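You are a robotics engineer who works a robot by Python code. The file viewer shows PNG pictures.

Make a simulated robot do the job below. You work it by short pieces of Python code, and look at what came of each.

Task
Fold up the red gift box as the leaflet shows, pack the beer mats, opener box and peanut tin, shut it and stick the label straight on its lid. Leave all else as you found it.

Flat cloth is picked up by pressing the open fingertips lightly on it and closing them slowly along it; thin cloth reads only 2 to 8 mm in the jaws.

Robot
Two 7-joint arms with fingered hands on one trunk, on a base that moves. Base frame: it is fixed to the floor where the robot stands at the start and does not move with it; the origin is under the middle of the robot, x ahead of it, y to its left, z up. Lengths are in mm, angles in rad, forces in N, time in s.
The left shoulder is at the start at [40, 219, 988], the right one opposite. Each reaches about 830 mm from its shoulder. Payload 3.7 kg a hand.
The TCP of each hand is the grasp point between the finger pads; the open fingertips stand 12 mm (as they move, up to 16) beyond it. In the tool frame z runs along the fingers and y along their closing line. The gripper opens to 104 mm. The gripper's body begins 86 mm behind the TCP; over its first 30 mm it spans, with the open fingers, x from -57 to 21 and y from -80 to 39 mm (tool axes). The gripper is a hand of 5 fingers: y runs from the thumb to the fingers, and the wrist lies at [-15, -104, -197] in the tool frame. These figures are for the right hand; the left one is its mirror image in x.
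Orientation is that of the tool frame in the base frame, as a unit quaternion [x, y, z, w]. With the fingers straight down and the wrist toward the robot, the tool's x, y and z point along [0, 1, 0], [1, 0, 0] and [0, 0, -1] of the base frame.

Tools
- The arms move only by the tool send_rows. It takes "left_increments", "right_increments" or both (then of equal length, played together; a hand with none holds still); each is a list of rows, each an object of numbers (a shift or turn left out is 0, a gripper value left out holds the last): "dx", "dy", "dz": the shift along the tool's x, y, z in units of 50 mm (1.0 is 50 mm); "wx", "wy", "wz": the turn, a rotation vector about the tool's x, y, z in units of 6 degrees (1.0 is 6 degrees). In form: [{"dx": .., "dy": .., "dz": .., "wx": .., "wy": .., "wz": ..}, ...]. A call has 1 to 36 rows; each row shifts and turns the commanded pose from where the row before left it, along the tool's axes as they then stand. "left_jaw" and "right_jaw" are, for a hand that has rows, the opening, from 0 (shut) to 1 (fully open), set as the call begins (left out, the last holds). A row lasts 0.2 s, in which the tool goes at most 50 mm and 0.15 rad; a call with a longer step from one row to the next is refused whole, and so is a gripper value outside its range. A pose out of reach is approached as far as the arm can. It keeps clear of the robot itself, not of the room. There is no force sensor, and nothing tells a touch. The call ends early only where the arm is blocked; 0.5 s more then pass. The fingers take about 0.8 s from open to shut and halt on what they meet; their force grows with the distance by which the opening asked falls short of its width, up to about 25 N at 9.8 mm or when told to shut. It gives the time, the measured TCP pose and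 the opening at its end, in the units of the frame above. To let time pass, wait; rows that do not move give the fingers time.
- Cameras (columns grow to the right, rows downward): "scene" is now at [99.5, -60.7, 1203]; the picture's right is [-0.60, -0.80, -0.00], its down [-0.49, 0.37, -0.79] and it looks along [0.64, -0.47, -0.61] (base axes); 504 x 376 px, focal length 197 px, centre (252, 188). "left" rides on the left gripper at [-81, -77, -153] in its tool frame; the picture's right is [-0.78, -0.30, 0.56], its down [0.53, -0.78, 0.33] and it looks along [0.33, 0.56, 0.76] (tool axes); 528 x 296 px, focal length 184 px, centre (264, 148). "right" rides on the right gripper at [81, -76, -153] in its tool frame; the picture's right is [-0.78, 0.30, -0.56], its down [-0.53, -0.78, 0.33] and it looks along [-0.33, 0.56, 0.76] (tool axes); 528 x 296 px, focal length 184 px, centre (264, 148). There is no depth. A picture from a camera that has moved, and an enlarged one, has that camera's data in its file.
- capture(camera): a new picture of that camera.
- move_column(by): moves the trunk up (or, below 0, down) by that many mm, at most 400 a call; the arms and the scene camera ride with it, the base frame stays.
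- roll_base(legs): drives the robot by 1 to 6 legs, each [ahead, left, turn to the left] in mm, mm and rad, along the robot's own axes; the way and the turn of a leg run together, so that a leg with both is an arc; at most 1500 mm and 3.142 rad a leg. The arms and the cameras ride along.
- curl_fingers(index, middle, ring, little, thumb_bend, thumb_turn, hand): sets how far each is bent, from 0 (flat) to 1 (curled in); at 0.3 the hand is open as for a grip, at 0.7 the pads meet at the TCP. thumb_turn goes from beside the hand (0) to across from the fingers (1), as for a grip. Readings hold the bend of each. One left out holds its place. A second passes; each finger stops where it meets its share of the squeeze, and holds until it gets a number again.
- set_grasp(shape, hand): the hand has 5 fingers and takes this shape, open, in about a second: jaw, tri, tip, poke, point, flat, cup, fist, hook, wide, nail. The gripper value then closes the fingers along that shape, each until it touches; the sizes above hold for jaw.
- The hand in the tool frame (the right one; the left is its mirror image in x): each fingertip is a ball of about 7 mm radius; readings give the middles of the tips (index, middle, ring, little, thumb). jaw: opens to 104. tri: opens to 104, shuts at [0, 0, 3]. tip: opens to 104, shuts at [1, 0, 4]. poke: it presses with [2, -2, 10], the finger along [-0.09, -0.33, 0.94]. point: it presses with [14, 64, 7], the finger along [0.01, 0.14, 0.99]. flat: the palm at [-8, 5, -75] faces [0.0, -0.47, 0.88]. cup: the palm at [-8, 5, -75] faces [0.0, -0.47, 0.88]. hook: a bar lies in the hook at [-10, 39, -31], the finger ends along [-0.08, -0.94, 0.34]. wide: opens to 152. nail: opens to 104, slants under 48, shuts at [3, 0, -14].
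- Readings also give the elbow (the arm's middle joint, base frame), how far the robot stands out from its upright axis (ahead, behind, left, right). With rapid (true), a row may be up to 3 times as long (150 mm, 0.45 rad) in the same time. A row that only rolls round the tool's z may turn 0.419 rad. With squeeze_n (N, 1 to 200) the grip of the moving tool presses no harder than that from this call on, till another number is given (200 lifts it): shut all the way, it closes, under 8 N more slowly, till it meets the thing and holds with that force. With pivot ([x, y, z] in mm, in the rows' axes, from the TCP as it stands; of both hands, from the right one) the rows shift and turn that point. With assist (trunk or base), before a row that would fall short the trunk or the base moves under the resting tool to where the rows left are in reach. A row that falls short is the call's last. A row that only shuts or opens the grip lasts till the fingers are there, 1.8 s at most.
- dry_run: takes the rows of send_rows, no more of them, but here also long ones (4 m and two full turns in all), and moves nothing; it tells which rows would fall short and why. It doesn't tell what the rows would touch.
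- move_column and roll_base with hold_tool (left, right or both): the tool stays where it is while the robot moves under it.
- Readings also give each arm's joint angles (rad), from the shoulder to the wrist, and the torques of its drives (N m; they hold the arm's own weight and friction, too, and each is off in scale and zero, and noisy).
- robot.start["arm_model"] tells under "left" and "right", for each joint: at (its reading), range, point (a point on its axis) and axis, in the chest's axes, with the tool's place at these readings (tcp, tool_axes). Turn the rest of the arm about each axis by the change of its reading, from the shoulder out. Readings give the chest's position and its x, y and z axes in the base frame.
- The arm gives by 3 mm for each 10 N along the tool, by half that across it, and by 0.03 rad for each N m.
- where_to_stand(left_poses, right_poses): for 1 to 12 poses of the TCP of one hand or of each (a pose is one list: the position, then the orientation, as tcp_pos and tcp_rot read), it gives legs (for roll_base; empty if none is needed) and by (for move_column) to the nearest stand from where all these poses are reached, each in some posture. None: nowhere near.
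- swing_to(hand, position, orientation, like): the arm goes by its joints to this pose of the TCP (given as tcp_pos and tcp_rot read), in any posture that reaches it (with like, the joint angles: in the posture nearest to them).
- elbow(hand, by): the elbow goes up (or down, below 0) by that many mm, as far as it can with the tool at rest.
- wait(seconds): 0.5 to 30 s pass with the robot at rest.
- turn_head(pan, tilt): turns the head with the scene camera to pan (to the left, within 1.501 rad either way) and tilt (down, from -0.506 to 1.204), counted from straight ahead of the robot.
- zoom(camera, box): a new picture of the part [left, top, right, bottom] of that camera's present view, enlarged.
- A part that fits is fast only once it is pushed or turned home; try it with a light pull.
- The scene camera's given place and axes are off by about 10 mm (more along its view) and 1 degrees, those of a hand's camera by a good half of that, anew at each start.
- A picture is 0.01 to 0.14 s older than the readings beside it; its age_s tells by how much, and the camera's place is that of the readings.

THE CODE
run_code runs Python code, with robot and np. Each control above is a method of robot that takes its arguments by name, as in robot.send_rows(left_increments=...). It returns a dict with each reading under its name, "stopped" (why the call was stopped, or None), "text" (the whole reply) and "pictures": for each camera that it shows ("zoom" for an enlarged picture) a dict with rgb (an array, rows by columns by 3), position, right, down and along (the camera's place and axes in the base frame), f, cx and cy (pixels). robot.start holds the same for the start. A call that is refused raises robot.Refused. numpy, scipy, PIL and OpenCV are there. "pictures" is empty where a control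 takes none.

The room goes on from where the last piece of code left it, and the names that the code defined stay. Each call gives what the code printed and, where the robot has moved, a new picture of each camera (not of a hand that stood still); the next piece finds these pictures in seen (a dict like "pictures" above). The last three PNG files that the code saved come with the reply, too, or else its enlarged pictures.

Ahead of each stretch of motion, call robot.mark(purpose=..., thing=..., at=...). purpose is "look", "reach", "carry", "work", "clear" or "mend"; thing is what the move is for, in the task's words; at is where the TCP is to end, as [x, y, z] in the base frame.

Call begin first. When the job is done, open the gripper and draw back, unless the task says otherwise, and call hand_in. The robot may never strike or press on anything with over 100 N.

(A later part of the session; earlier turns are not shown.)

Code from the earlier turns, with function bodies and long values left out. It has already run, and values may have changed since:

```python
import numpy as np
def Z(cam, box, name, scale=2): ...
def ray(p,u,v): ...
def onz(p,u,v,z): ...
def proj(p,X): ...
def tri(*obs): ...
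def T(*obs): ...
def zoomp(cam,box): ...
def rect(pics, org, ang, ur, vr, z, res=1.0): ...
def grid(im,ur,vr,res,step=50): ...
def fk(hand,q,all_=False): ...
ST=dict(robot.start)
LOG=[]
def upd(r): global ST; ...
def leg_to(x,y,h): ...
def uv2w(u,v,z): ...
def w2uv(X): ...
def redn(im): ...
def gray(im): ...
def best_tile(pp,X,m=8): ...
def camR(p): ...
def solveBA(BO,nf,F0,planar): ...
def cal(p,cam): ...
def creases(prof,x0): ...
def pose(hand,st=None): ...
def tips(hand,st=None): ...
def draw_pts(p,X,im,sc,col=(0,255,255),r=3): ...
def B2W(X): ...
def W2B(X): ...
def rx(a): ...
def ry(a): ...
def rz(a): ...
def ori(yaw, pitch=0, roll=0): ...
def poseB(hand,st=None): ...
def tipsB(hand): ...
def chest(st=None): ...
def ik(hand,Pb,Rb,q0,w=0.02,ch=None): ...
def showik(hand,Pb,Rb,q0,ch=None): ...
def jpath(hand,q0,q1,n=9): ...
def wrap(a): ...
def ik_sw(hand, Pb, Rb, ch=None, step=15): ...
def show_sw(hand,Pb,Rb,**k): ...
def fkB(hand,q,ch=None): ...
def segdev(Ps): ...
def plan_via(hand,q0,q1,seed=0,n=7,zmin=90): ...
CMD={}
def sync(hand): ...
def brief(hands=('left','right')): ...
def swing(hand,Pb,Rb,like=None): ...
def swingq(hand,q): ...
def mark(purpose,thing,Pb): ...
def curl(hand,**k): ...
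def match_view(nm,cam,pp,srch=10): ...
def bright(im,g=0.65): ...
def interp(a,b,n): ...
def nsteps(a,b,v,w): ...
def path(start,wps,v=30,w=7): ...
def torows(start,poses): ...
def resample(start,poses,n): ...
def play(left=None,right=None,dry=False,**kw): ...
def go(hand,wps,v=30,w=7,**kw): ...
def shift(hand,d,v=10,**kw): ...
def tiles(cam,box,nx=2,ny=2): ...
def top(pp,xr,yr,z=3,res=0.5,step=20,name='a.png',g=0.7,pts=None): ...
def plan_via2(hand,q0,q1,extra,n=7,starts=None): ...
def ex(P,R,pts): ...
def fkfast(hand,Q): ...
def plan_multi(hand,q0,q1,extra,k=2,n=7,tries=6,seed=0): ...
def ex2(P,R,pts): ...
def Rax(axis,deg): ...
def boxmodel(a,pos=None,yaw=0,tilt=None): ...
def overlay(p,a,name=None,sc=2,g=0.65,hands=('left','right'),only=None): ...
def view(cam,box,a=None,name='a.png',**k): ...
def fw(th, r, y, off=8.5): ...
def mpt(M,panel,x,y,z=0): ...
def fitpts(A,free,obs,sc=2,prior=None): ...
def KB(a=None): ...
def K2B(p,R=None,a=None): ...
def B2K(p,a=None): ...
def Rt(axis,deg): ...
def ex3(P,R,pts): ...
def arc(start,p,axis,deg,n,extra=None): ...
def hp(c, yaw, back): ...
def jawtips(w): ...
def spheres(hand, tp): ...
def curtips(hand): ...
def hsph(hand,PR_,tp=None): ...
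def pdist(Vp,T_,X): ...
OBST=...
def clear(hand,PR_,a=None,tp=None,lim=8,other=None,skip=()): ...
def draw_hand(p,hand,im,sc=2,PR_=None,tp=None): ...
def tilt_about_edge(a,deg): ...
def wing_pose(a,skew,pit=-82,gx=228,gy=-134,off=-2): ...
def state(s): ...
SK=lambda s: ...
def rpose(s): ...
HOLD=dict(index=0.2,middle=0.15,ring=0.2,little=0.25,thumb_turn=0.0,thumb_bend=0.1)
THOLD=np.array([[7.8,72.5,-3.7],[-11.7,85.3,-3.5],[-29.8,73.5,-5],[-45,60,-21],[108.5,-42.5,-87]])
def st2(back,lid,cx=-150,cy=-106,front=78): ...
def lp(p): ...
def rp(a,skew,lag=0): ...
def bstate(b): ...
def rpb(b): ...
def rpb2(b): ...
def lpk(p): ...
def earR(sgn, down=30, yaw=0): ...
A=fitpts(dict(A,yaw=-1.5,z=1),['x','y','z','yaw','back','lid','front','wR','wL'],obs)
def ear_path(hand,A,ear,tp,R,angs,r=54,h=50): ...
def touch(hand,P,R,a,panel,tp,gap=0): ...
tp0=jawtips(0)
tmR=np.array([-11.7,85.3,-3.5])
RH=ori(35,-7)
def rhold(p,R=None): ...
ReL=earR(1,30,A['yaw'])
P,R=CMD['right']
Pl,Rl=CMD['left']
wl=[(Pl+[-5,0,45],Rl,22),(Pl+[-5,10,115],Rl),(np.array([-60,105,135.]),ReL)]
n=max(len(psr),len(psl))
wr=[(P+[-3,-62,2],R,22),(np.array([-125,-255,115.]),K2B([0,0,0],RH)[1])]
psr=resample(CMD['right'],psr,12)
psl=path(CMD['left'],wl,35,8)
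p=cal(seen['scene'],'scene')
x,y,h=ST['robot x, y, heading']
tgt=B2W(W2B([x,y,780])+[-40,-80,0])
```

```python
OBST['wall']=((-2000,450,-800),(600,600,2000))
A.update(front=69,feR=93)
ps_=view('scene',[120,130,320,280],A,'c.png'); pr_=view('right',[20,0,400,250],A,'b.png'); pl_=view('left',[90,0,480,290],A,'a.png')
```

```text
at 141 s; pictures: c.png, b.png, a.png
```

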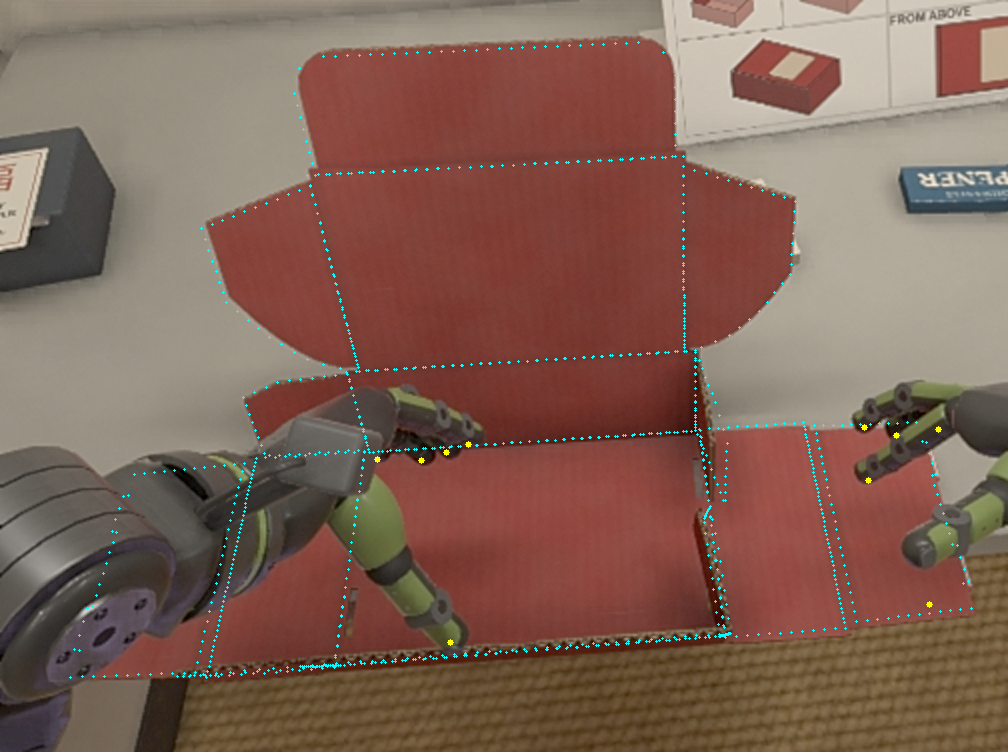

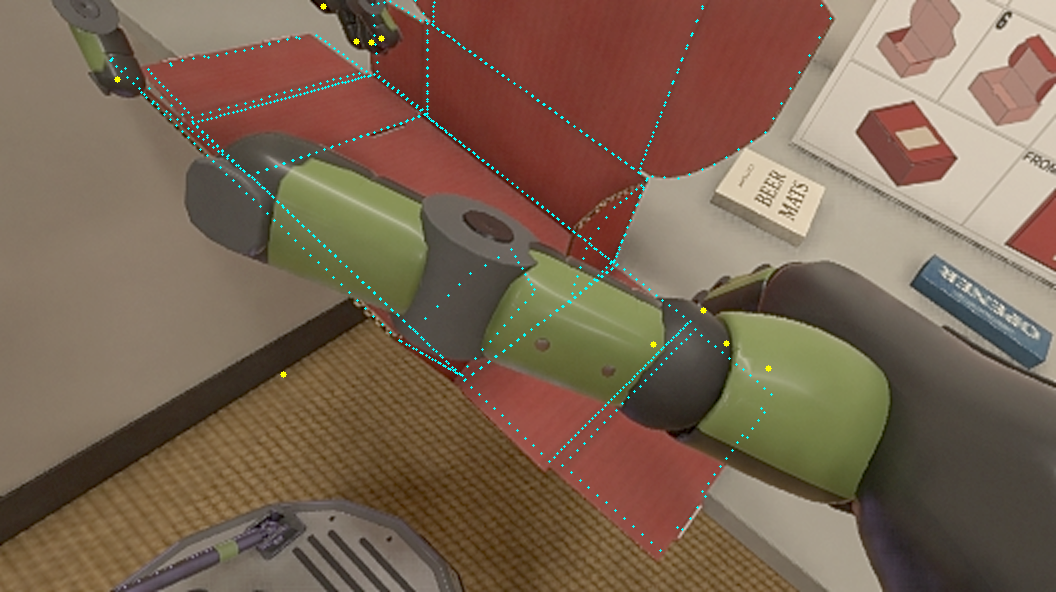

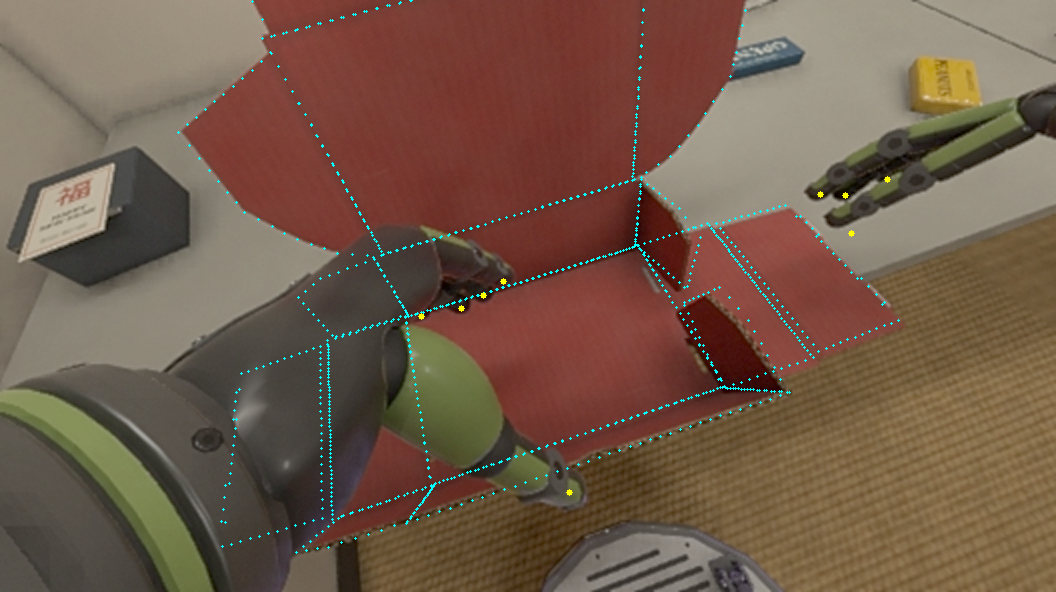

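```python
A.update(front=70,feR=96,beR=85,back=78)
tp=jawtips(31); ReL=earR(1,30,A['yaw'])
eb=ear_path('left',A,'beL',tp,ReL,np.linspace(-8,128,11)); pre=(eb[0][0]+[0,35,8],ReL)
Pl,Rl=CMD['left']; P,R=CMD['right']
psl=path(CMD['left'],[(np.array([-60,100,128.]),ReL),(pre[0]+[-12,8,25],ReL),pre],32,8)
h=rhold([12,-25,-3]); 
psr=path(CMD['right'],[(np.array([-160,-285,118.]),interp(CMD['right'],h,2)[0][1]),(h[0]+[-10,-20,112],h[1]),(h[0]+[-2,-3,40],h[1],25),(h[0]+[0,0,16],h[1],12),h+(5,)],32,8)
n=max(len(psr),len(psl)); psr=resample(CMD['right'],psr,n); psl=resample(CMD['left'],psl,n)
for a_,b_ in zip(psl,psr): print(a_[0],clear('left',a_,A,tp,lim=5,other=hsph('right',b_,THOLD)[0]),b_[0],clear('right',b_,A,THOLD,lim=6,skip=('base',)))
play(left=psl,right=psr,dry=True)
```

```text
[-141.2  -57.2  125. ] {} [-165.7 -311.3  106.3] {}
[-132.4  -40.1  125.3] {} [-160. -285.  118.] {}
[-123.5  -23.   125.7] {} [-162.2 -260.8  117.5] {}
[-114.7   -5.8  126. ] {} [-164.4 -236.5  117. ] {}
[-105.8   11.3  126.3] {} [-166.5 -212.3  116.4] {}
[-97.   28.4 126.6] {} [-168.7 -188.   115.9] {}
[-88.2  45.5 127. ] {} [-166.1 -182.4   91.9] {}
[-79.3  62.6 127.3] {} [-163.4 -176.7   67.9] {}
[-70.5  79.8 127.6] {} [-160.7 -171.    43.9] {}
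[-61.6  96.9 127.9] {} [-160.1 -170.    35.9] {}
[-52.1 102.1 118.9] {} [-159.4 -169.    27.9] {}
[-42.5 104.6 107.8] {} [-158.7 -168.    19.9] {}
[-32.9 107.1  96.7] {} [-158.7 -168.    15.9] {'table:ring_tip': 5, 'table:index_tip': 4, 'table:middle_tip': 2}
[-23.3 109.6  85.6] {} [-158.7 -168.    11.9] {'table:ring_tip': 1, 'table:index_tip': 0, 'table:middle_tip': -2}
[-14.3 108.4  71.7] {} [-158.7 -168.     7.9] {'table:middle': 4, 'table:ring_tip': -3, 'table:index_tip': -4, 'table:middle_tip': -6}
[ -6.1 102.9  54.5] {} [-158.7 -168.     3.9] {'front:thumb': 4, 'table:index': 3, 'table:middle': 0, 'table:ring_tip': -7, 'table:ring': 5, 'table:index_tip': -8, 'table:middle_tip': -10}
every row is in reach
left fingertips at the last pose, as now bent (base frame): [[682.0, -128.0, 839.0], [685.0, -121.0, 824.0], [689.0, -111.0, 811.0], [696.0, -87.0, 807.0], [573.0, -81.0, 835.0]]
right fingertips at the last pose, as now bent (base frame): [[463.0, -281.0, 778.0], [480.0, -297.0, 776.0], [474.0, -317.0, 780.0], [467.0, -335.0, 797.0], [341.0, -208.0, 875.0]]
at 143 s; pictures: scene, right
```

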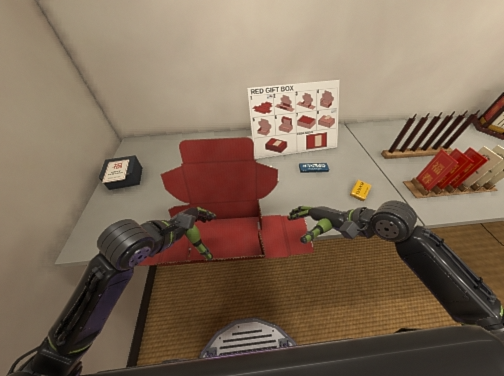

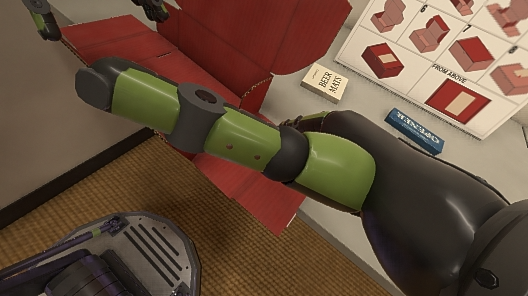

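```python
mark("reach","red gift box (hold its base; left back ear)",pre[0])
play(left=psl,right=psr,left_jaw=0.3,squeeze_n=200); brief()
ps_=view('scene',[120,150,320,300],A,'c.png'); pl_=view('left',[90,0,480,290],A,'a.png')
```

```text
left tcp [ -4.7 101.8  54.9] dev [ 1.4 -1.2  0.4] 0.4deg elbow [-392.7  241.7  147. ] w 31.6 bend [0.58, 0.58, 0.58, 0.58, 0.58, 1.0]
   q [0.2, 0.55, 0.02, 1.36, 1.61, -1.07, -0.06] tq [8.63, 7.97, 4.17, 5.94, 0.84, 0.4, 0.16]
   tips [[16.8, 94.3, 57.7], [19.2, 103.0, 43.3], [18.7, 113.7, 32.0], [20.8, 133.4, 24.1], [-27.9, 100.0, 53.1]]
right tcp [-156.5 -165.4    9.6] dev [2.2 2.6 5.7] 2.5deg elbow [-360.5 -472.3  133.1] w 158.9 bend [0.2, 0.14, 0.2, 0.24, 0.12, 0.0]
   q [0.35, 0.4, -0.95, 2.08, 0.27, -1.42, 0.5] tq [4.55, 1.56, 1.31, 0.55, 0.33, -0.73, -0.03]
   tips [[-98.7, -119.0, 7.9], [-79.2, -127.5, 6.5], [-79.4, -149.8, 8.9], [-80.3, -168.9, 26.0], [-244.2, -93.5, 99.6]]
at 148 s; pictures: scene, right, left, c.png, a.png
```

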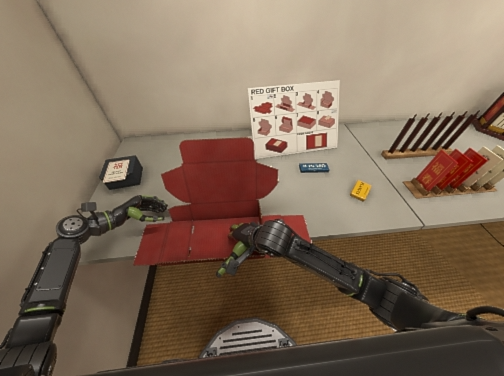

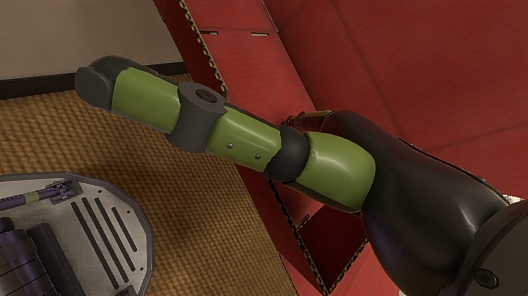

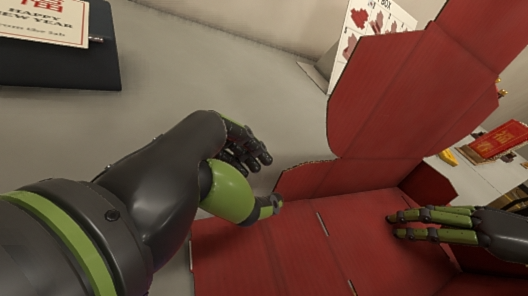

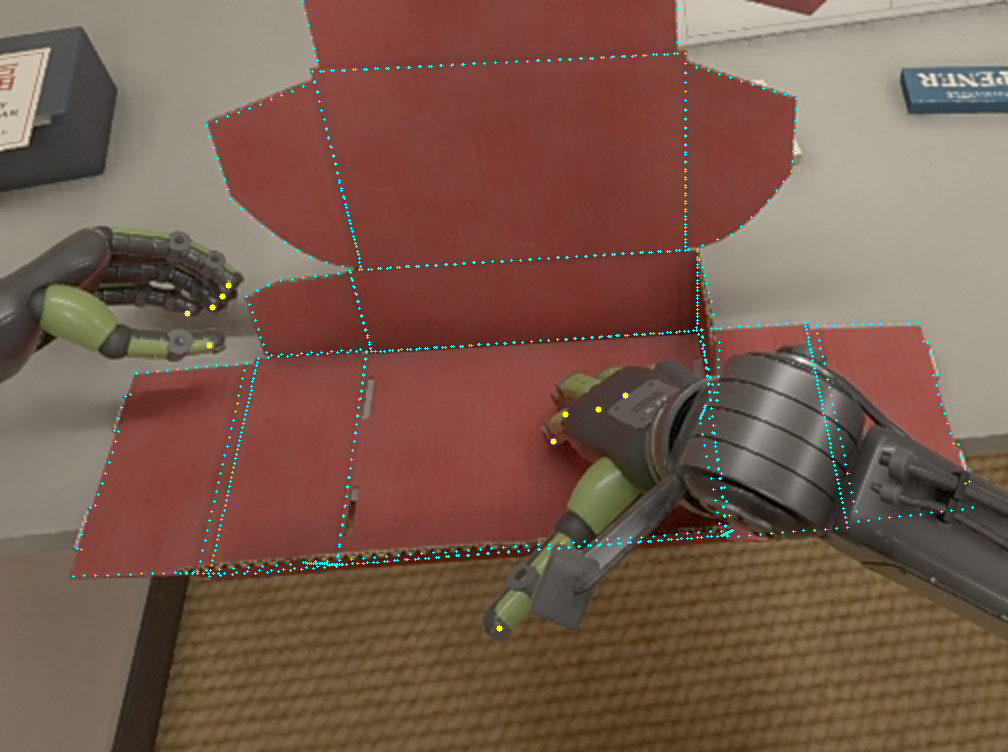

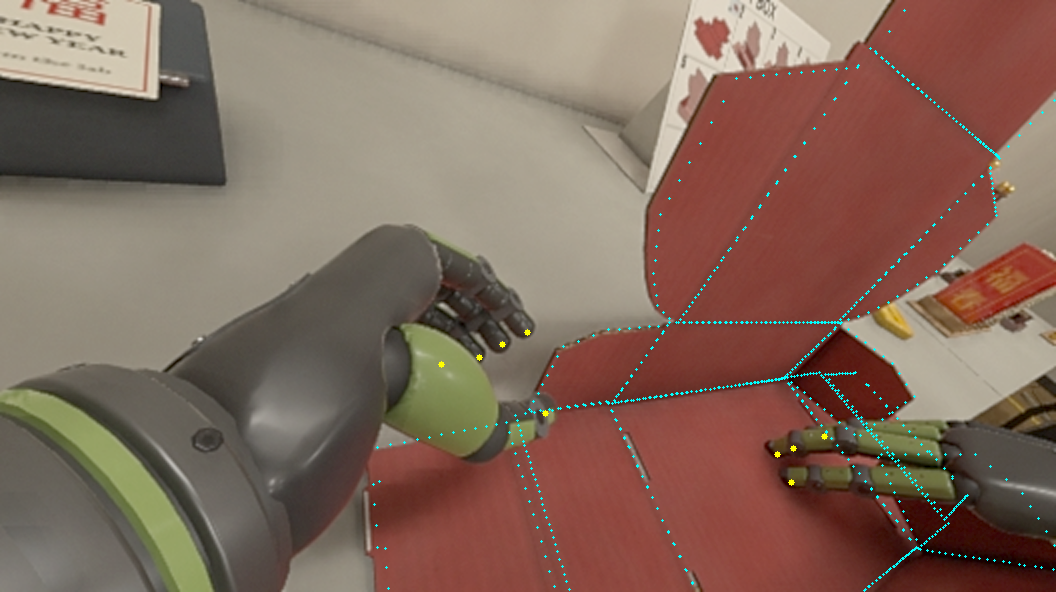

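```python
psl=path(CMD['left'],[(P,R,16) for P,R,a in eb])
mark("work","red gift box (fold in the left back ear)",psl[-1][0])
play(left=psl); A['beL']=128
pl_=view('left',[90,0,480,290],A,'a.png')
Af=dict(A,beL=84); oth=hsph('right',poseB('right'))[0]; tl=tp0*[-1,1,1]; ef=[]
for an in np.linspace(-8,121,10):
    a=dict(Af,feL=an); M=boxmodel(a); k=max(0,(an-95)/36*0.6); t=tl[0]*(1-k)+tl[4]*k
    P=mpt(M,'feL',-120,170,-8.5)-ReL@t; P=touch('left',P,ReL,a,'feL',tp0); P[2]=max(P[2],48); P=touch('left',P,ReL,a,'feL',tp0); P[2]=max(P[2],42); ef.append((P,ReL,a))
for P,R,a in ef: print(round(a['feL']),P,clear('left',(P,R),a,tp0,lim=3,other=oth))
P,R=CMD['left']; s0=ef[0][0]
ps1=path(CMD['left'],[(P+[-10,50,0],ReL,22),(np.array([-120,118,56.]),ReL,30),(np.array([s0[0]-2,118,50.]),ReL,30)])
for p in ps1[2:]+interp(ps1[-1],(s0,ReL),3): print(p[0],clear('left',p,Af,jawtips(15),lim=3))
```

```text
-8 [-235.5   68.4   46.5] {'feL:index': 1, 'feL:middle': 0}
6 [-216.1   79.1   46.8] {'feL:index': 0}
21 [-189.9   80.3   47.2] {'feL:index': 0}
35 [-169.4   74.6   47.9] {'feL:index': 0}
49 [-153.4   63.4   52.3] {'feL:index': 0}
64 [-143.1   50.8   56.1] {'feL:index': 0, 'feL:index_tip': 1}
78 [-137.3   38.    58.4] {'feL:index': 2, 'feL:index_tip': 0}
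92 [-134.7   24.7   59.6] {'feL:thumb_tip': 3, 'feL:index_tip': 0}
107 [-132.1   11.5   60.5] {'feL:thumb_tip': 0, 'feL:index_tip': 1}
121 [-131.    -0.9   60.9] {'feL:thumb_tip': 0}
[-81.3  41.4  59.8] {}
[-94.2  67.   58.5] {}
[-107.1   92.5   57.3] {}
[-120.  118.   56.] {}
[-149.4  118.    54.5] {}
[-178.7  118.    53. ] {}
[-208.1  118.    51.5] {}
[-237.5  118.    50. ] {}
[-236.8  101.5   48.8] {}
[-236.1   85.    47.7] {}
[-235.5   68.4   46.5] {}
at 151 s; pictures: scene, left, a.png
```

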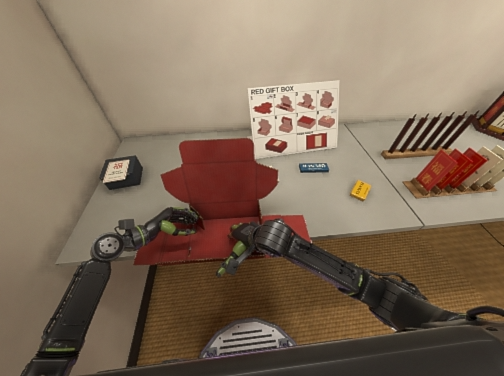

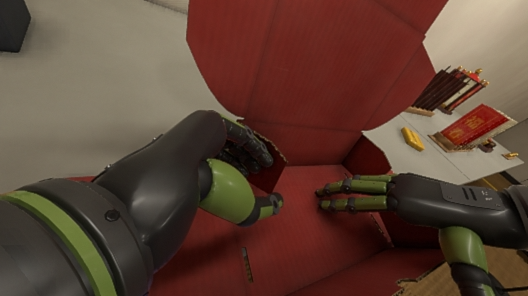

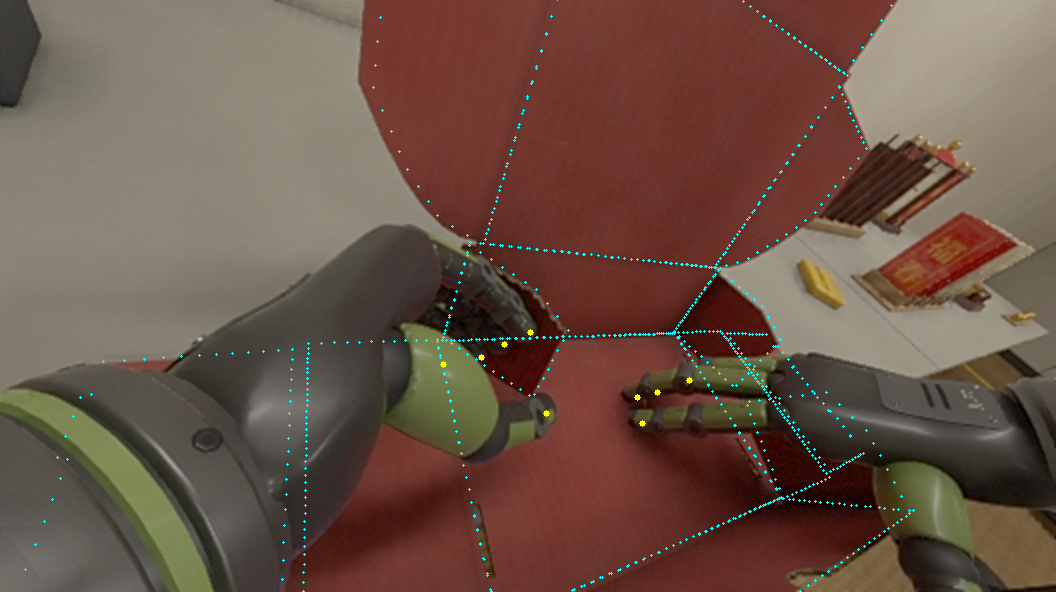

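```python
mark("reach","red gift box (left front ear)",ef[0][0])
play(left=ps1[:3])
psl=ps1[3:]+path(ps1[-1],[(P,R,18) for P,R,a in ef])
mark("work","red gift box (fold in the left front ear)",psl[-1][0])
play(left=psl,left_jaw=0.0)
P,R=CMD['left']
mark("clear","red gift box (left front ear)",P+[-25,110,10])
go('left',[(P+[-3,60,0],R,22),(P+[-30,120,8],R,30)]); brief(); A.update(beL=84,feL=86)
ps_=view('scene',[120,150,320,300],A,'c.png'); pl_=view('left',[90,0,480,290],A,'a.png'); pr_=view('right',[90,0,480,290],A,'b.png')
```

```text
left tcp [-160.8  116.1   68.5] dev [ 0.1 -3.  -0.4] 0.3deg elbow [-549.2  258.3  162.2] w 0.1 bend [0.7, 0.71, 0.71, 0.71, 0.75, 1.0]
   q [-0.39, 0.59, 0.33, 1.85, 1.74, -1.06, -0.06] tq [3.37, 9.0, 4.25, 5.18, 0.73, 0.36, 0.21]
   tips [[-156.6, 110.1, 72.1], [-159.0, 118.3, 57.9], [-156.4, 129.4, 44.8], [-154.8, 147.6, 37.6], [-160.2, 116.7, 67.2]]
right tcp [-155.9 -163.4   11.8] dev [2.8 4.6 7.9] 2.7deg elbow [-359.4 -471.7  133.3] w 159.7 bend [0.2, 0.14, 0.2, 0.24, 0.09, 0.0]
   q [0.35, 0.39, -0.94, 2.08, 0.27, -1.42, 0.5] tq [2.98, 2.26, 0.39, 0.77, 0.73, -1.14, 0.0]
   tips [[-98.9, -117.1, 10.4], [-78.8, -126.7, 8.7], [-78.6, -147.8, 11.1], [-79.8, -167.1, 28.4], [-244.3, -91.9, 102.3]]
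at 160 s; pictures: scene, left, c.png, a.png, b.png
```

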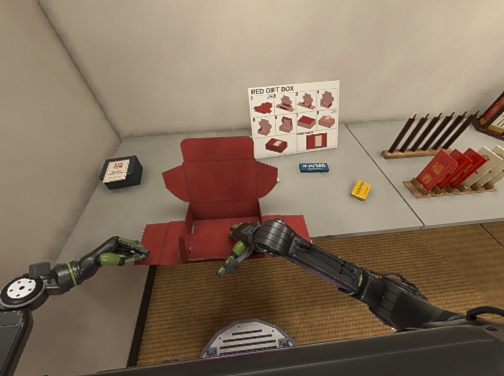

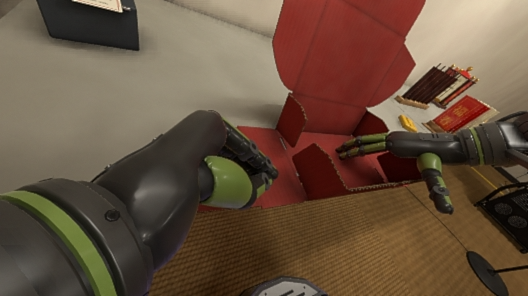

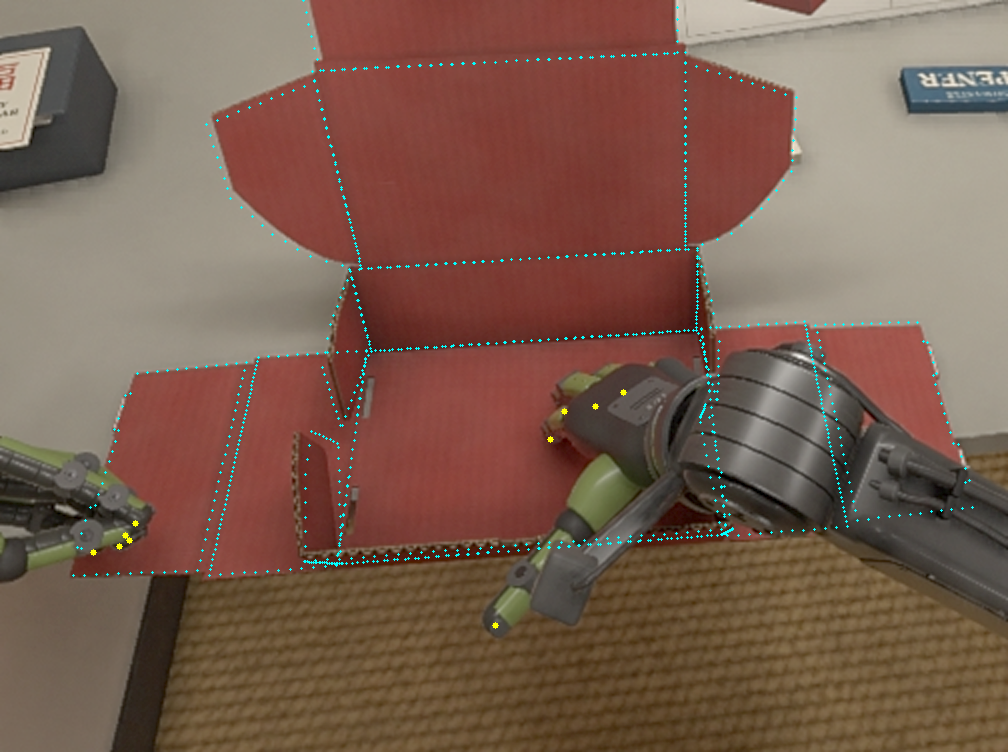

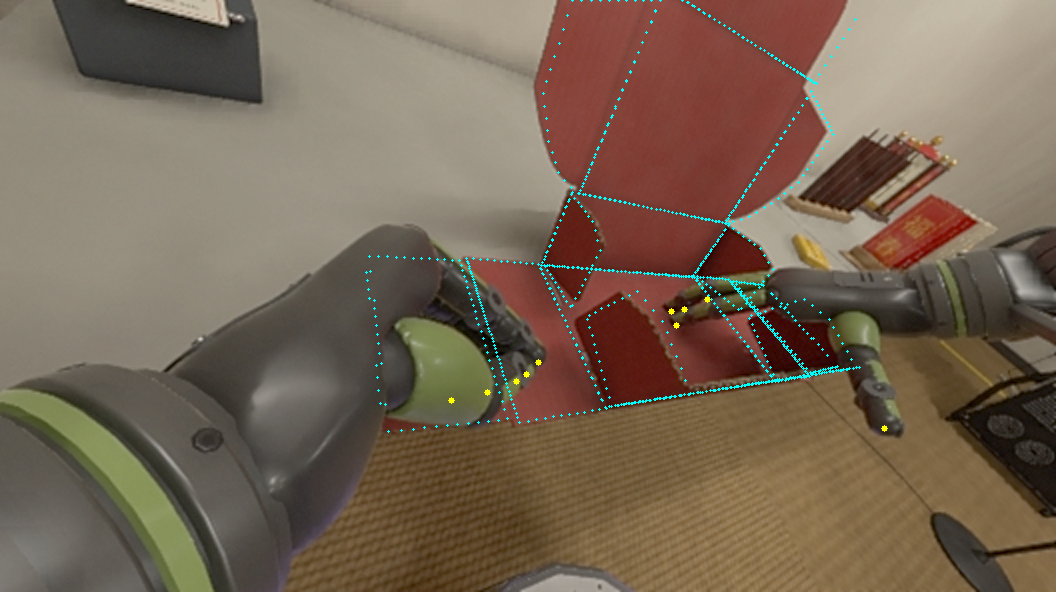

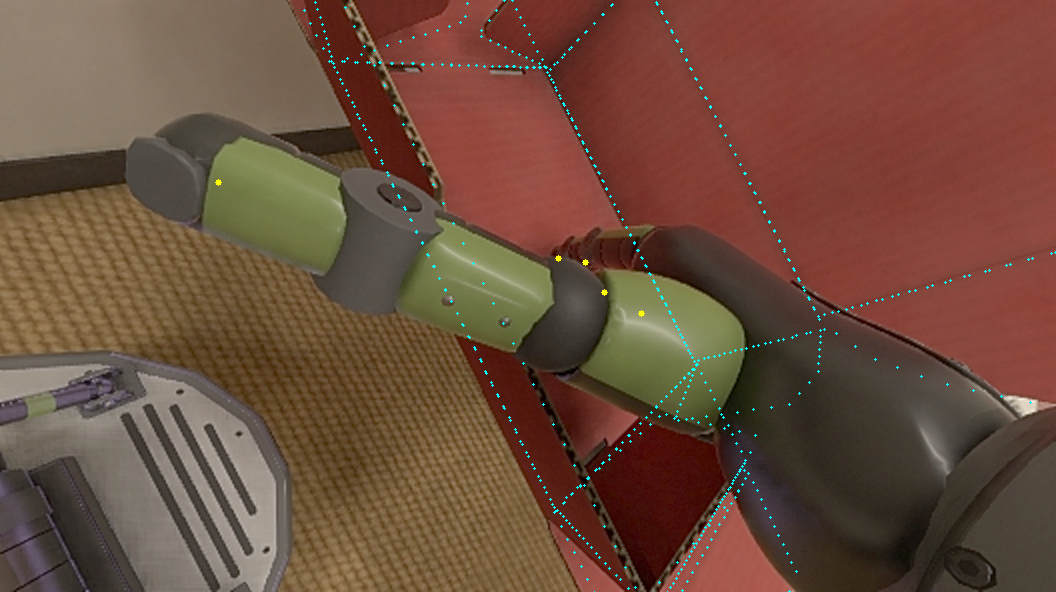

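```python
A.update(beL=83,feL=81,back=76.5,front=71)
def side_pose(hand,A,th,phi,yaw,pit,w,bx,rad,gap=0,fi=1):
    s=1 if hand=='left' else -1; n='L' if s>0 else 'R'
    a=dict(A); a['s'+n]=th; a['t'+n]=phi*0.5; a['i'+n]=phi*0.5
    if th>55: a['fe'+n]=max(a['fe'+n],89); a['be'+n]=max(a['be'+n],89)
    R=rz(A['yaw'])@ori(-s*yaw,pit); tp=jawtips(w); t=tp[fi]*[-s,1,1]
    P=mpt(boxmodel(a),'i'+n,bx,s*(203.5+rad),-8.5-gap)-R@t
    return P,R,a,tp
KEY=[(0,0,40,68,66,-63,35,14),(10,0,40,66,66,-63,35,9),(22,0,42,64,66,-60,38,5),(35,0,48,62,66,-55,42,2),(48,0,58,60,66,-45,46,0),(62,0,70,60,66,-30,50,0),(76,0,82,60,66,-12,53,0),(90,0,90,60,66,0,55,0),
(90,22,90,56,66,0,55,0),(90,45,90,50,66,0,55,0),(90,68,90,41,66,0,55,0),(90,90,90,30,66,0,53,0),(90,105,90,24,64,0,53,0),(90,120,90,17,57,0,53,0),(90,150,90,8,38,0,54,0),(90,180,90,0,11,0,55,0)]
oth=hsph('right',poseB('right'))[0]; q=np.array(ST['left_joint angles']); SP=[]
for k in KEY:
    P,R,a,tp_=side_pose('left',A,*k); SP.append((P,R,a,tp_)); q,e,an,pts=ik('left',P,R,q)
    print(k[:2],P,'thumb',B2K(P+R@tp_[4]),np.round(q,1).tolist(),round(e),'wr',pts[5],clear('left',(P,R),a,tp_,lim=3,other=oth))
```

```text
(0, 0) [-169.4  140.5  -54. ] thumb [-94.5 250.6 -94. ] [-0.1, 0.1, 0.7, 1.0, 2.1, -1.6, -2.1] 0 wr [-324.1  300.5  -76.8] {'iL:middle': -4, 'iL:little': -1, 'iL:ring': -8}
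(10, 0) [-170.2  142.6  -27.4] thumb [-96.5 253.4 -67. ] [-0.2, 0.1, 0.7, 1.2, 2.1, -1.6, -2.0] 0 wr [-325.4  303.1  -42.6] {'iL:index': 1, 'iL:middle': -6, 'iL:little': 1, 'iL:ring': -9}
(22, 0) [-167.9  142.1    3. ] thumb [-94.8 254.3 -36.1] [-0.2, 0.1, 0.7, 1.4, 2.0, -1.5, -1.9] 0 wr [-317.7  308.1   -4.4] {'iL:index': -4, 'iL:middle': -8, 'iL:ring': -7, 'iL:index_tip': 0}
(35, 0) [-162.9  136.4   34.2] thumb [-89.6 250.8  -4.4] [-0.2, 0.2, 0.6, 1.5, 2.0, -1.5, -1.7] 0 wr [-294.6  317.3   34.7] {'iL:index': -7, 'iL:middle': -9, 'iL:ring': -3, 'iL:index_tip': -5, 'iL:middle_tip': 2}
(48, 0) [-151.6  125.2   62.3] thumb [-76.5 242.7  24.2] [-0.2, 0.3, 0.5, 1.5, 2.0, -1.6, -1.6] 0 wr [-249.8  326.1   70.5] {'iL:index': -8, 'iL:middle': -7, 'iL:ring': 1, 'iL:index_tip': -7, 'iL:middle_tip': 0}
(62, 0) [-133.4  106.2   85.6] thumb [-54.7 225.8  47.6] [-0.0, 0.4, 0.4, 1.4, 2.0, -1.7, -1.6] 0 wr [-187.7  323.1   93.9] {'iL:index': -5, 'iL:middle': -1, 'iL:index_tip': -5, 'iL:middle_tip': 0}
(76, 0) [-111.7   80.   102.1] thumb [-28.7 201.2  64.1] [0.2, 0.4, 0.3, 1.3, 2.0, -1.8, -1.5] 0 wr [-119.7  303.4  110.4] {'iL:index': 1, 'iL:middle': 2, 'iL:index_tip': -2, 'iL:middle_tip': 0}
(90, 0) [-97.3  48.5 110.3] thumb [-11.  170.4  72.2] [0.3, 0.4, 0.2, 1.2, 2.0, -1.9, -1.5] 0 wr [-74.2 270.9 118.5] {'iL:ring_tip': 3, 'iL:index_tip': 1, 'iL:middle_tip': 0}
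(90, 22) [-98.1  28.  111.2] thumb [-11.  152.5  74.3] [0.3, 0.3, 0.1, 1.3, 1.9, -1.8, -1.5] 0 wr [-75.  249.2 134.9] {'iL:index_tip': 1, 'iL:middle_tip': 0}
(90, 45) [-98.8   9.3 104.5] thumb [-11.  137.6  69.8] [0.3, 0.3, 0.1, 1.4, 1.8, -1.8, -1.4] 0 wr [-75.8 226.9 151.4] {'iL:index_tip': 1, 'iL:middle_tip': 0}
(90, 68) [-99.2  -3.2  92.6] thumb [-11.  130.2  61.8] [0.3, 0.3, 0.0, 1.5, 1.7, -1.7, -1.4] 0 wr [-76.6 204.3 173. ] {'sL:thumb_tip': 1, 'iL:index_tip': 1, 'iL:middle_tip': 0}
(90, 90) [-99.3  -6.1  78.7] thumb [-11.  132.7  53.7] [0.3, 0.4, -0.0, 1.6, 1.6, -1.7, -1.3] 0 wr [-77.4 182.3 197.3] {'iL:index_tip': 1, 'iL:middle_tip': 0}
(90, 105) [-99.4  -6.8  68.4] thumb [-11.  133.5  47.4] [0.3, 0.4, -0.1, 1.6, 1.5, -1.7, -1.3] 0 wr [-77.9 168.2 206.2] {'iL:index_tip': 0, 'iL:middle_tip': 0}
(90, 120) [-99.4  -6.5  59.9] thumb [-11.  132.7  44. ] [0.3, 0.4, -0.1, 1.7, 1.4, -1.7, -1.2] 0 wr [-78.6 150.4 218.1] {'iL:index_tip': 0, 'iL:middle_tip': 0}
(90, 150) [-99.1  -0.8  41.5] thumb [-11.  131.1  32.4] [0.3, 0.4, -0.2, 1.7, 1.2, -1.7, -1.2] 0 wr [-79.4 129.4 222.4] {'sL:thumb_tip': 2, 'iL:ring_tip': 2, 'iL:index_tip': 0, 'iL:middle_tip': 0}
(90, 180) [-98.7  10.6  29.1] thumb [-11.  130.   25.1] [0.4, 0.4, -0.3, 1.7, 1.1, -1.7, -1.1] 0 wr [-79.9 114.4 226.5] {'sL:thumb_tip': 1, 'iL:ring_tip': 1, 'iL:little_tip': 2, 'iL:index_tip': 0, 'iL:middle_tip': 0}
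at 160 s; pictures: none, as the robot has not moved
```

```python
P0_,R0s,a0,tp66=side_pose('left',A,0,0,40,68,66,-64,35,27)
P,R=CMD['left']; mid=interp(CMD['left'],(P0_,R0s),2)[0][1]
psl=path(CMD['left'],[(np.array([-225,165,35.]),mid),(P0_+[-48,28,-2],R0s),(P0_,R0s,15)],30,8)
for p in psl: print(p[0],clear('left',p,A,tp66,lim=10))
for p in SP[:4]: print({k:v for k,v in clear('left',p[:2],None,tp66,lim=15).items()})
play(left=psl,dry=True)
```

```text
[-173.8  128.3   62.1] {}
[-186.6  137.4   55.4] {}
[-199.4  146.6   48.6] {}
[-212.2  155.8   41.8] {}
[-225.  165.   35.] {}
[-223.7  165.7   14.2] {}
[-222.4  166.4   -6.6] {}
[-221.   167.2  -27.4] {}
[-219.7  167.9  -48.2] {}
[-218.4  168.6  -69. ] {}
[-206.4  161.6  -68.5] {}
[-194.4  154.6  -68. ] {}
[-182.4  147.6  -67.5] {'iL:ring': 9}
[-170.4  140.6  -67. ] {'iL:middle': 5, 'iL:little': 8, 'iL:ring': 0, 'table:ring_tip': 7, 'table:little_tip': 8}
{'table:ring_tip': 6, 'table:little': 12, 'table:little_tip': 7, 'table:ring': 11, 'table:middle_tip': 14}
{'table:ring_tip': 8, 'table:little_tip': 13}
{}
{}
every row is in reach
left fingertips at the last pose, as now bent (base frame): [[484.0, -19.0, 714.0], [498.0, -11.0, 712.0], [511.0, 0.0, 716.0], [520.0, 17.0, 721.0], [488.0, -12.0, 713.0]]
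at 160 s; pictures: scene
```

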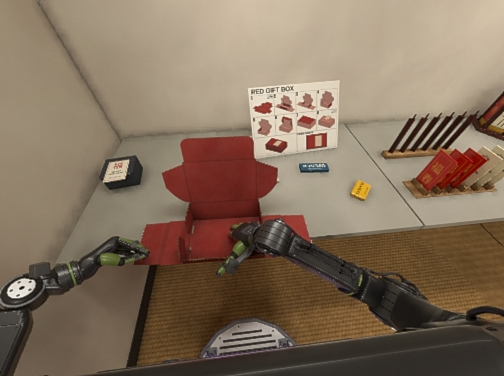

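```python
psl=path(CMD['left'],[(np.array([-225,165,35.]),mid),(P0_+[-48,28,-6],R0s),(P0_+[0,0,-5],R0s,15)],30,8)
mark("reach","red gift box (left side wall)",psl[-1][0])
play(left=psl,left_jaw=0.635); brief(['left'])
psl=path(CMD['left'],[(p[0],p[1],14) for p in SP[:5]],w=7)
mark("work","red gift box (fold up the left side wall)",SP[7][0])
play(left=psl); brief(); As=dict(SP[4][2],sL=45,tL=6,iL=6)
ps_=view('scene',[110,160,290,295],As,'c.png'); pl_=view('left',[90,0,528,290],As,'a.png'); pr_=view('right',[90,0,350,146],As,'b.png')
```

```text
left tcp [-168.7  138.1  -73.4] dev [ 1.7 -2.5 -1.4] 0.2deg elbow [-480.7  145.4   99.1] w 64.1 bend [0.45, 0.45, 0.45, 0.45, 0.46, 0.99]
   q [-0.09, 0.19, 0.58, 0.86, 2.11, -1.66, -2.23] tq [2.71, 5.76, 2.36, 5.26, 0.87, -0.72, 0.21]
   tips [[-157.8, 121.1, -37.8], [-147.0, 133.2, -38.1], [-138.2, 147.7, -35.6], [-137.7, 166.3, -29.9], [-177.7, 147.3, -111.9]]
left tcp [-151.5  122.3   61.7] dev [ 0.1 -2.9 -0.6] 0.3deg elbow [-509.1  200.6  118.3] w 65.5 bend [0.45, 0.45, 0.45, 0.45, 0.45, 0.99]
   q [-0.21, 0.38, 0.42, 1.49, 2.14, -1.48, -1.7] tq [4.18, 7.93, 3.41, 5.86, 1.41, -0.23, 0.19]
   tips [[-144.2, 98.6, 94.3], [-130.2, 106.8, 94.1], [-117.2, 117.5, 97.0], [-110.5, 134.3, 104.4], [-159.6, 138.4, 25.4]]
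right tcp [-155.1 -164.5   11.3] dev [3.6 3.6 7.4] 2.7deg elbow [-359.1 -472.7  133.5] w 160.1 bend [0.2, 0.15, 0.2, 0.24, 0.08, 0.0]
   q [0.35, 0.39, -0.94, 2.08, 0.27, -1.42, 0.5] tq [2.96, 2.82, 0.54, 0.55, 0.7, -1.02, -0.04]
   tips [[-98.2, -118.1, 9.9], [-78.1, -127.6, 8.3], [-77.9, -148.6, 10.7], [-79.0, -168.0, 28.0], [-243.9, -93.2, 101.6]]
at 167 s; pictures: scene, left, c.png, a.png, b.png
```

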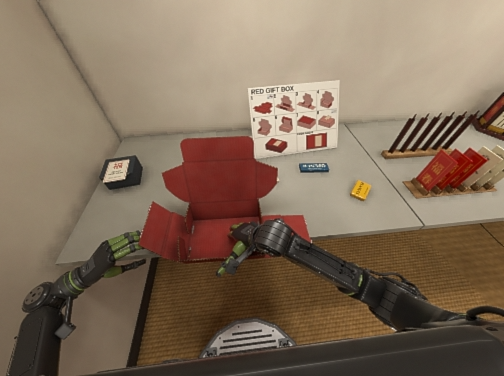

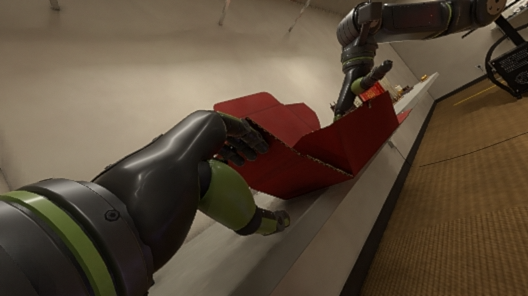

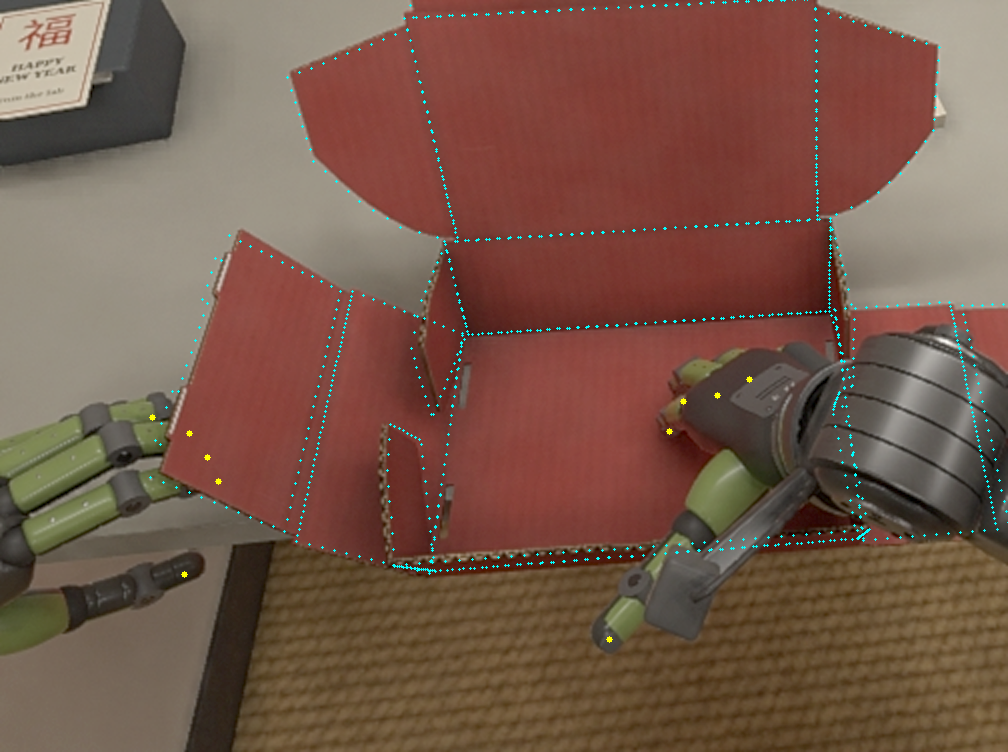

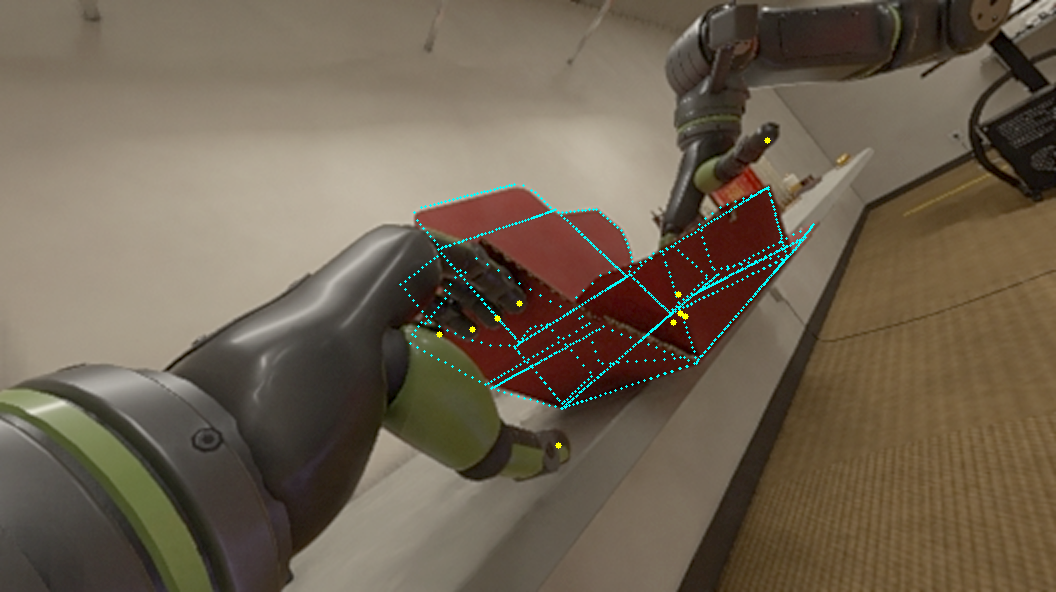

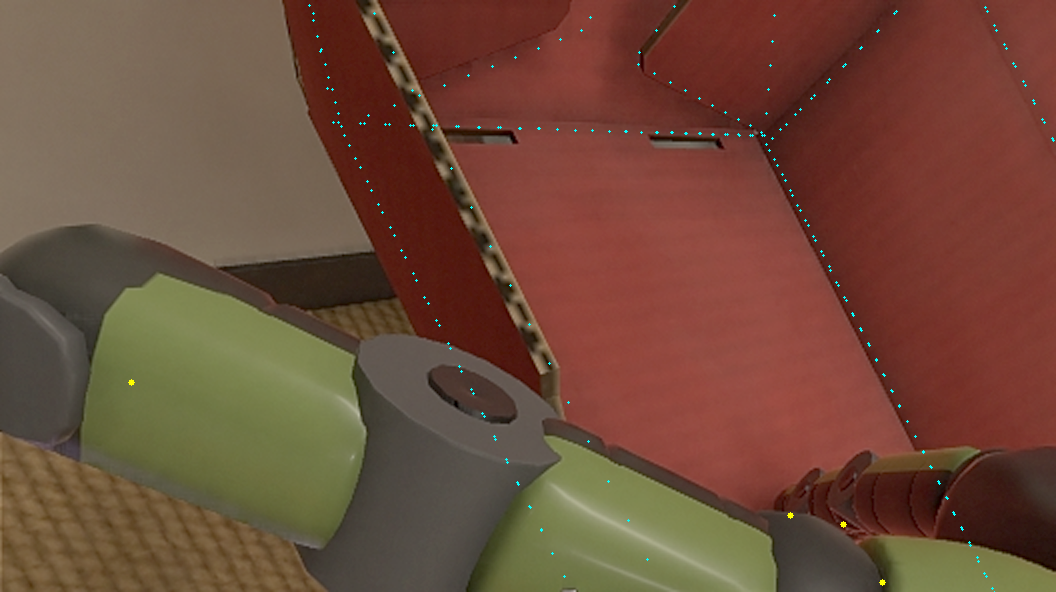

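```python
psl=path(CMD['left'],[(p[0],p[1],14) for p in SP[5:10]],w=7)
play(left=psl); brief(); As=dict(SP[9][2])
ps_=view('scene',[130,150,290,270],As,'c.png'); pl_=view('left',[150,20,528,290],As,'a.png'); pr_=view('right',[150,0,410,146],As,'b.png')
```

```text
left tcp [-97.7   8.2 103.7] dev [ 1.1 -1.1 -0.8] 0.3deg elbow [-365.5  210.   140.4] w 66.1 bend [0.44, 0.45, 0.45, 0.45, 0.45, 0.99]
   q [0.29, 0.44, -0.05, 1.39, 1.96, -1.64, -1.48] tq [8.17, 5.58, 3.41, 5.67, 0.75, 0.35, 0.18]
   tips [[-104.6, -21.0, 132.0], [-88.5, -21.2, 131.5], [-71.3, -20.0, 134.7], [-56.9, -10.8, 143.9], [-95.8, 32.3, 71.1]]
right tcp [-155.4 -164.7   10.9] dev [3.4 3.4 7. ] 2.7deg elbow [-361.6 -475.1  131.2] w 159.9 bend [0.19, 0.14, 0.2, 0.24, 0.08, 0.01]
   q [0.35, 0.39, -0.95, 2.08, 0.27, -1.42, 0.5] tq [3.96, 2.2, 0.82, 0.23, 0.63, -0.99, -0.02]
   tips [[-96.7, -117.3, 10.0], [-77.6, -127.9, 8.2], [-78.1, -148.8, 10.2], [-79.2, -168.2, 27.5], [-243.9, -93.5, 101.4]]
at 170 s; pictures: scene, left, c.png, a.png, b.png
```

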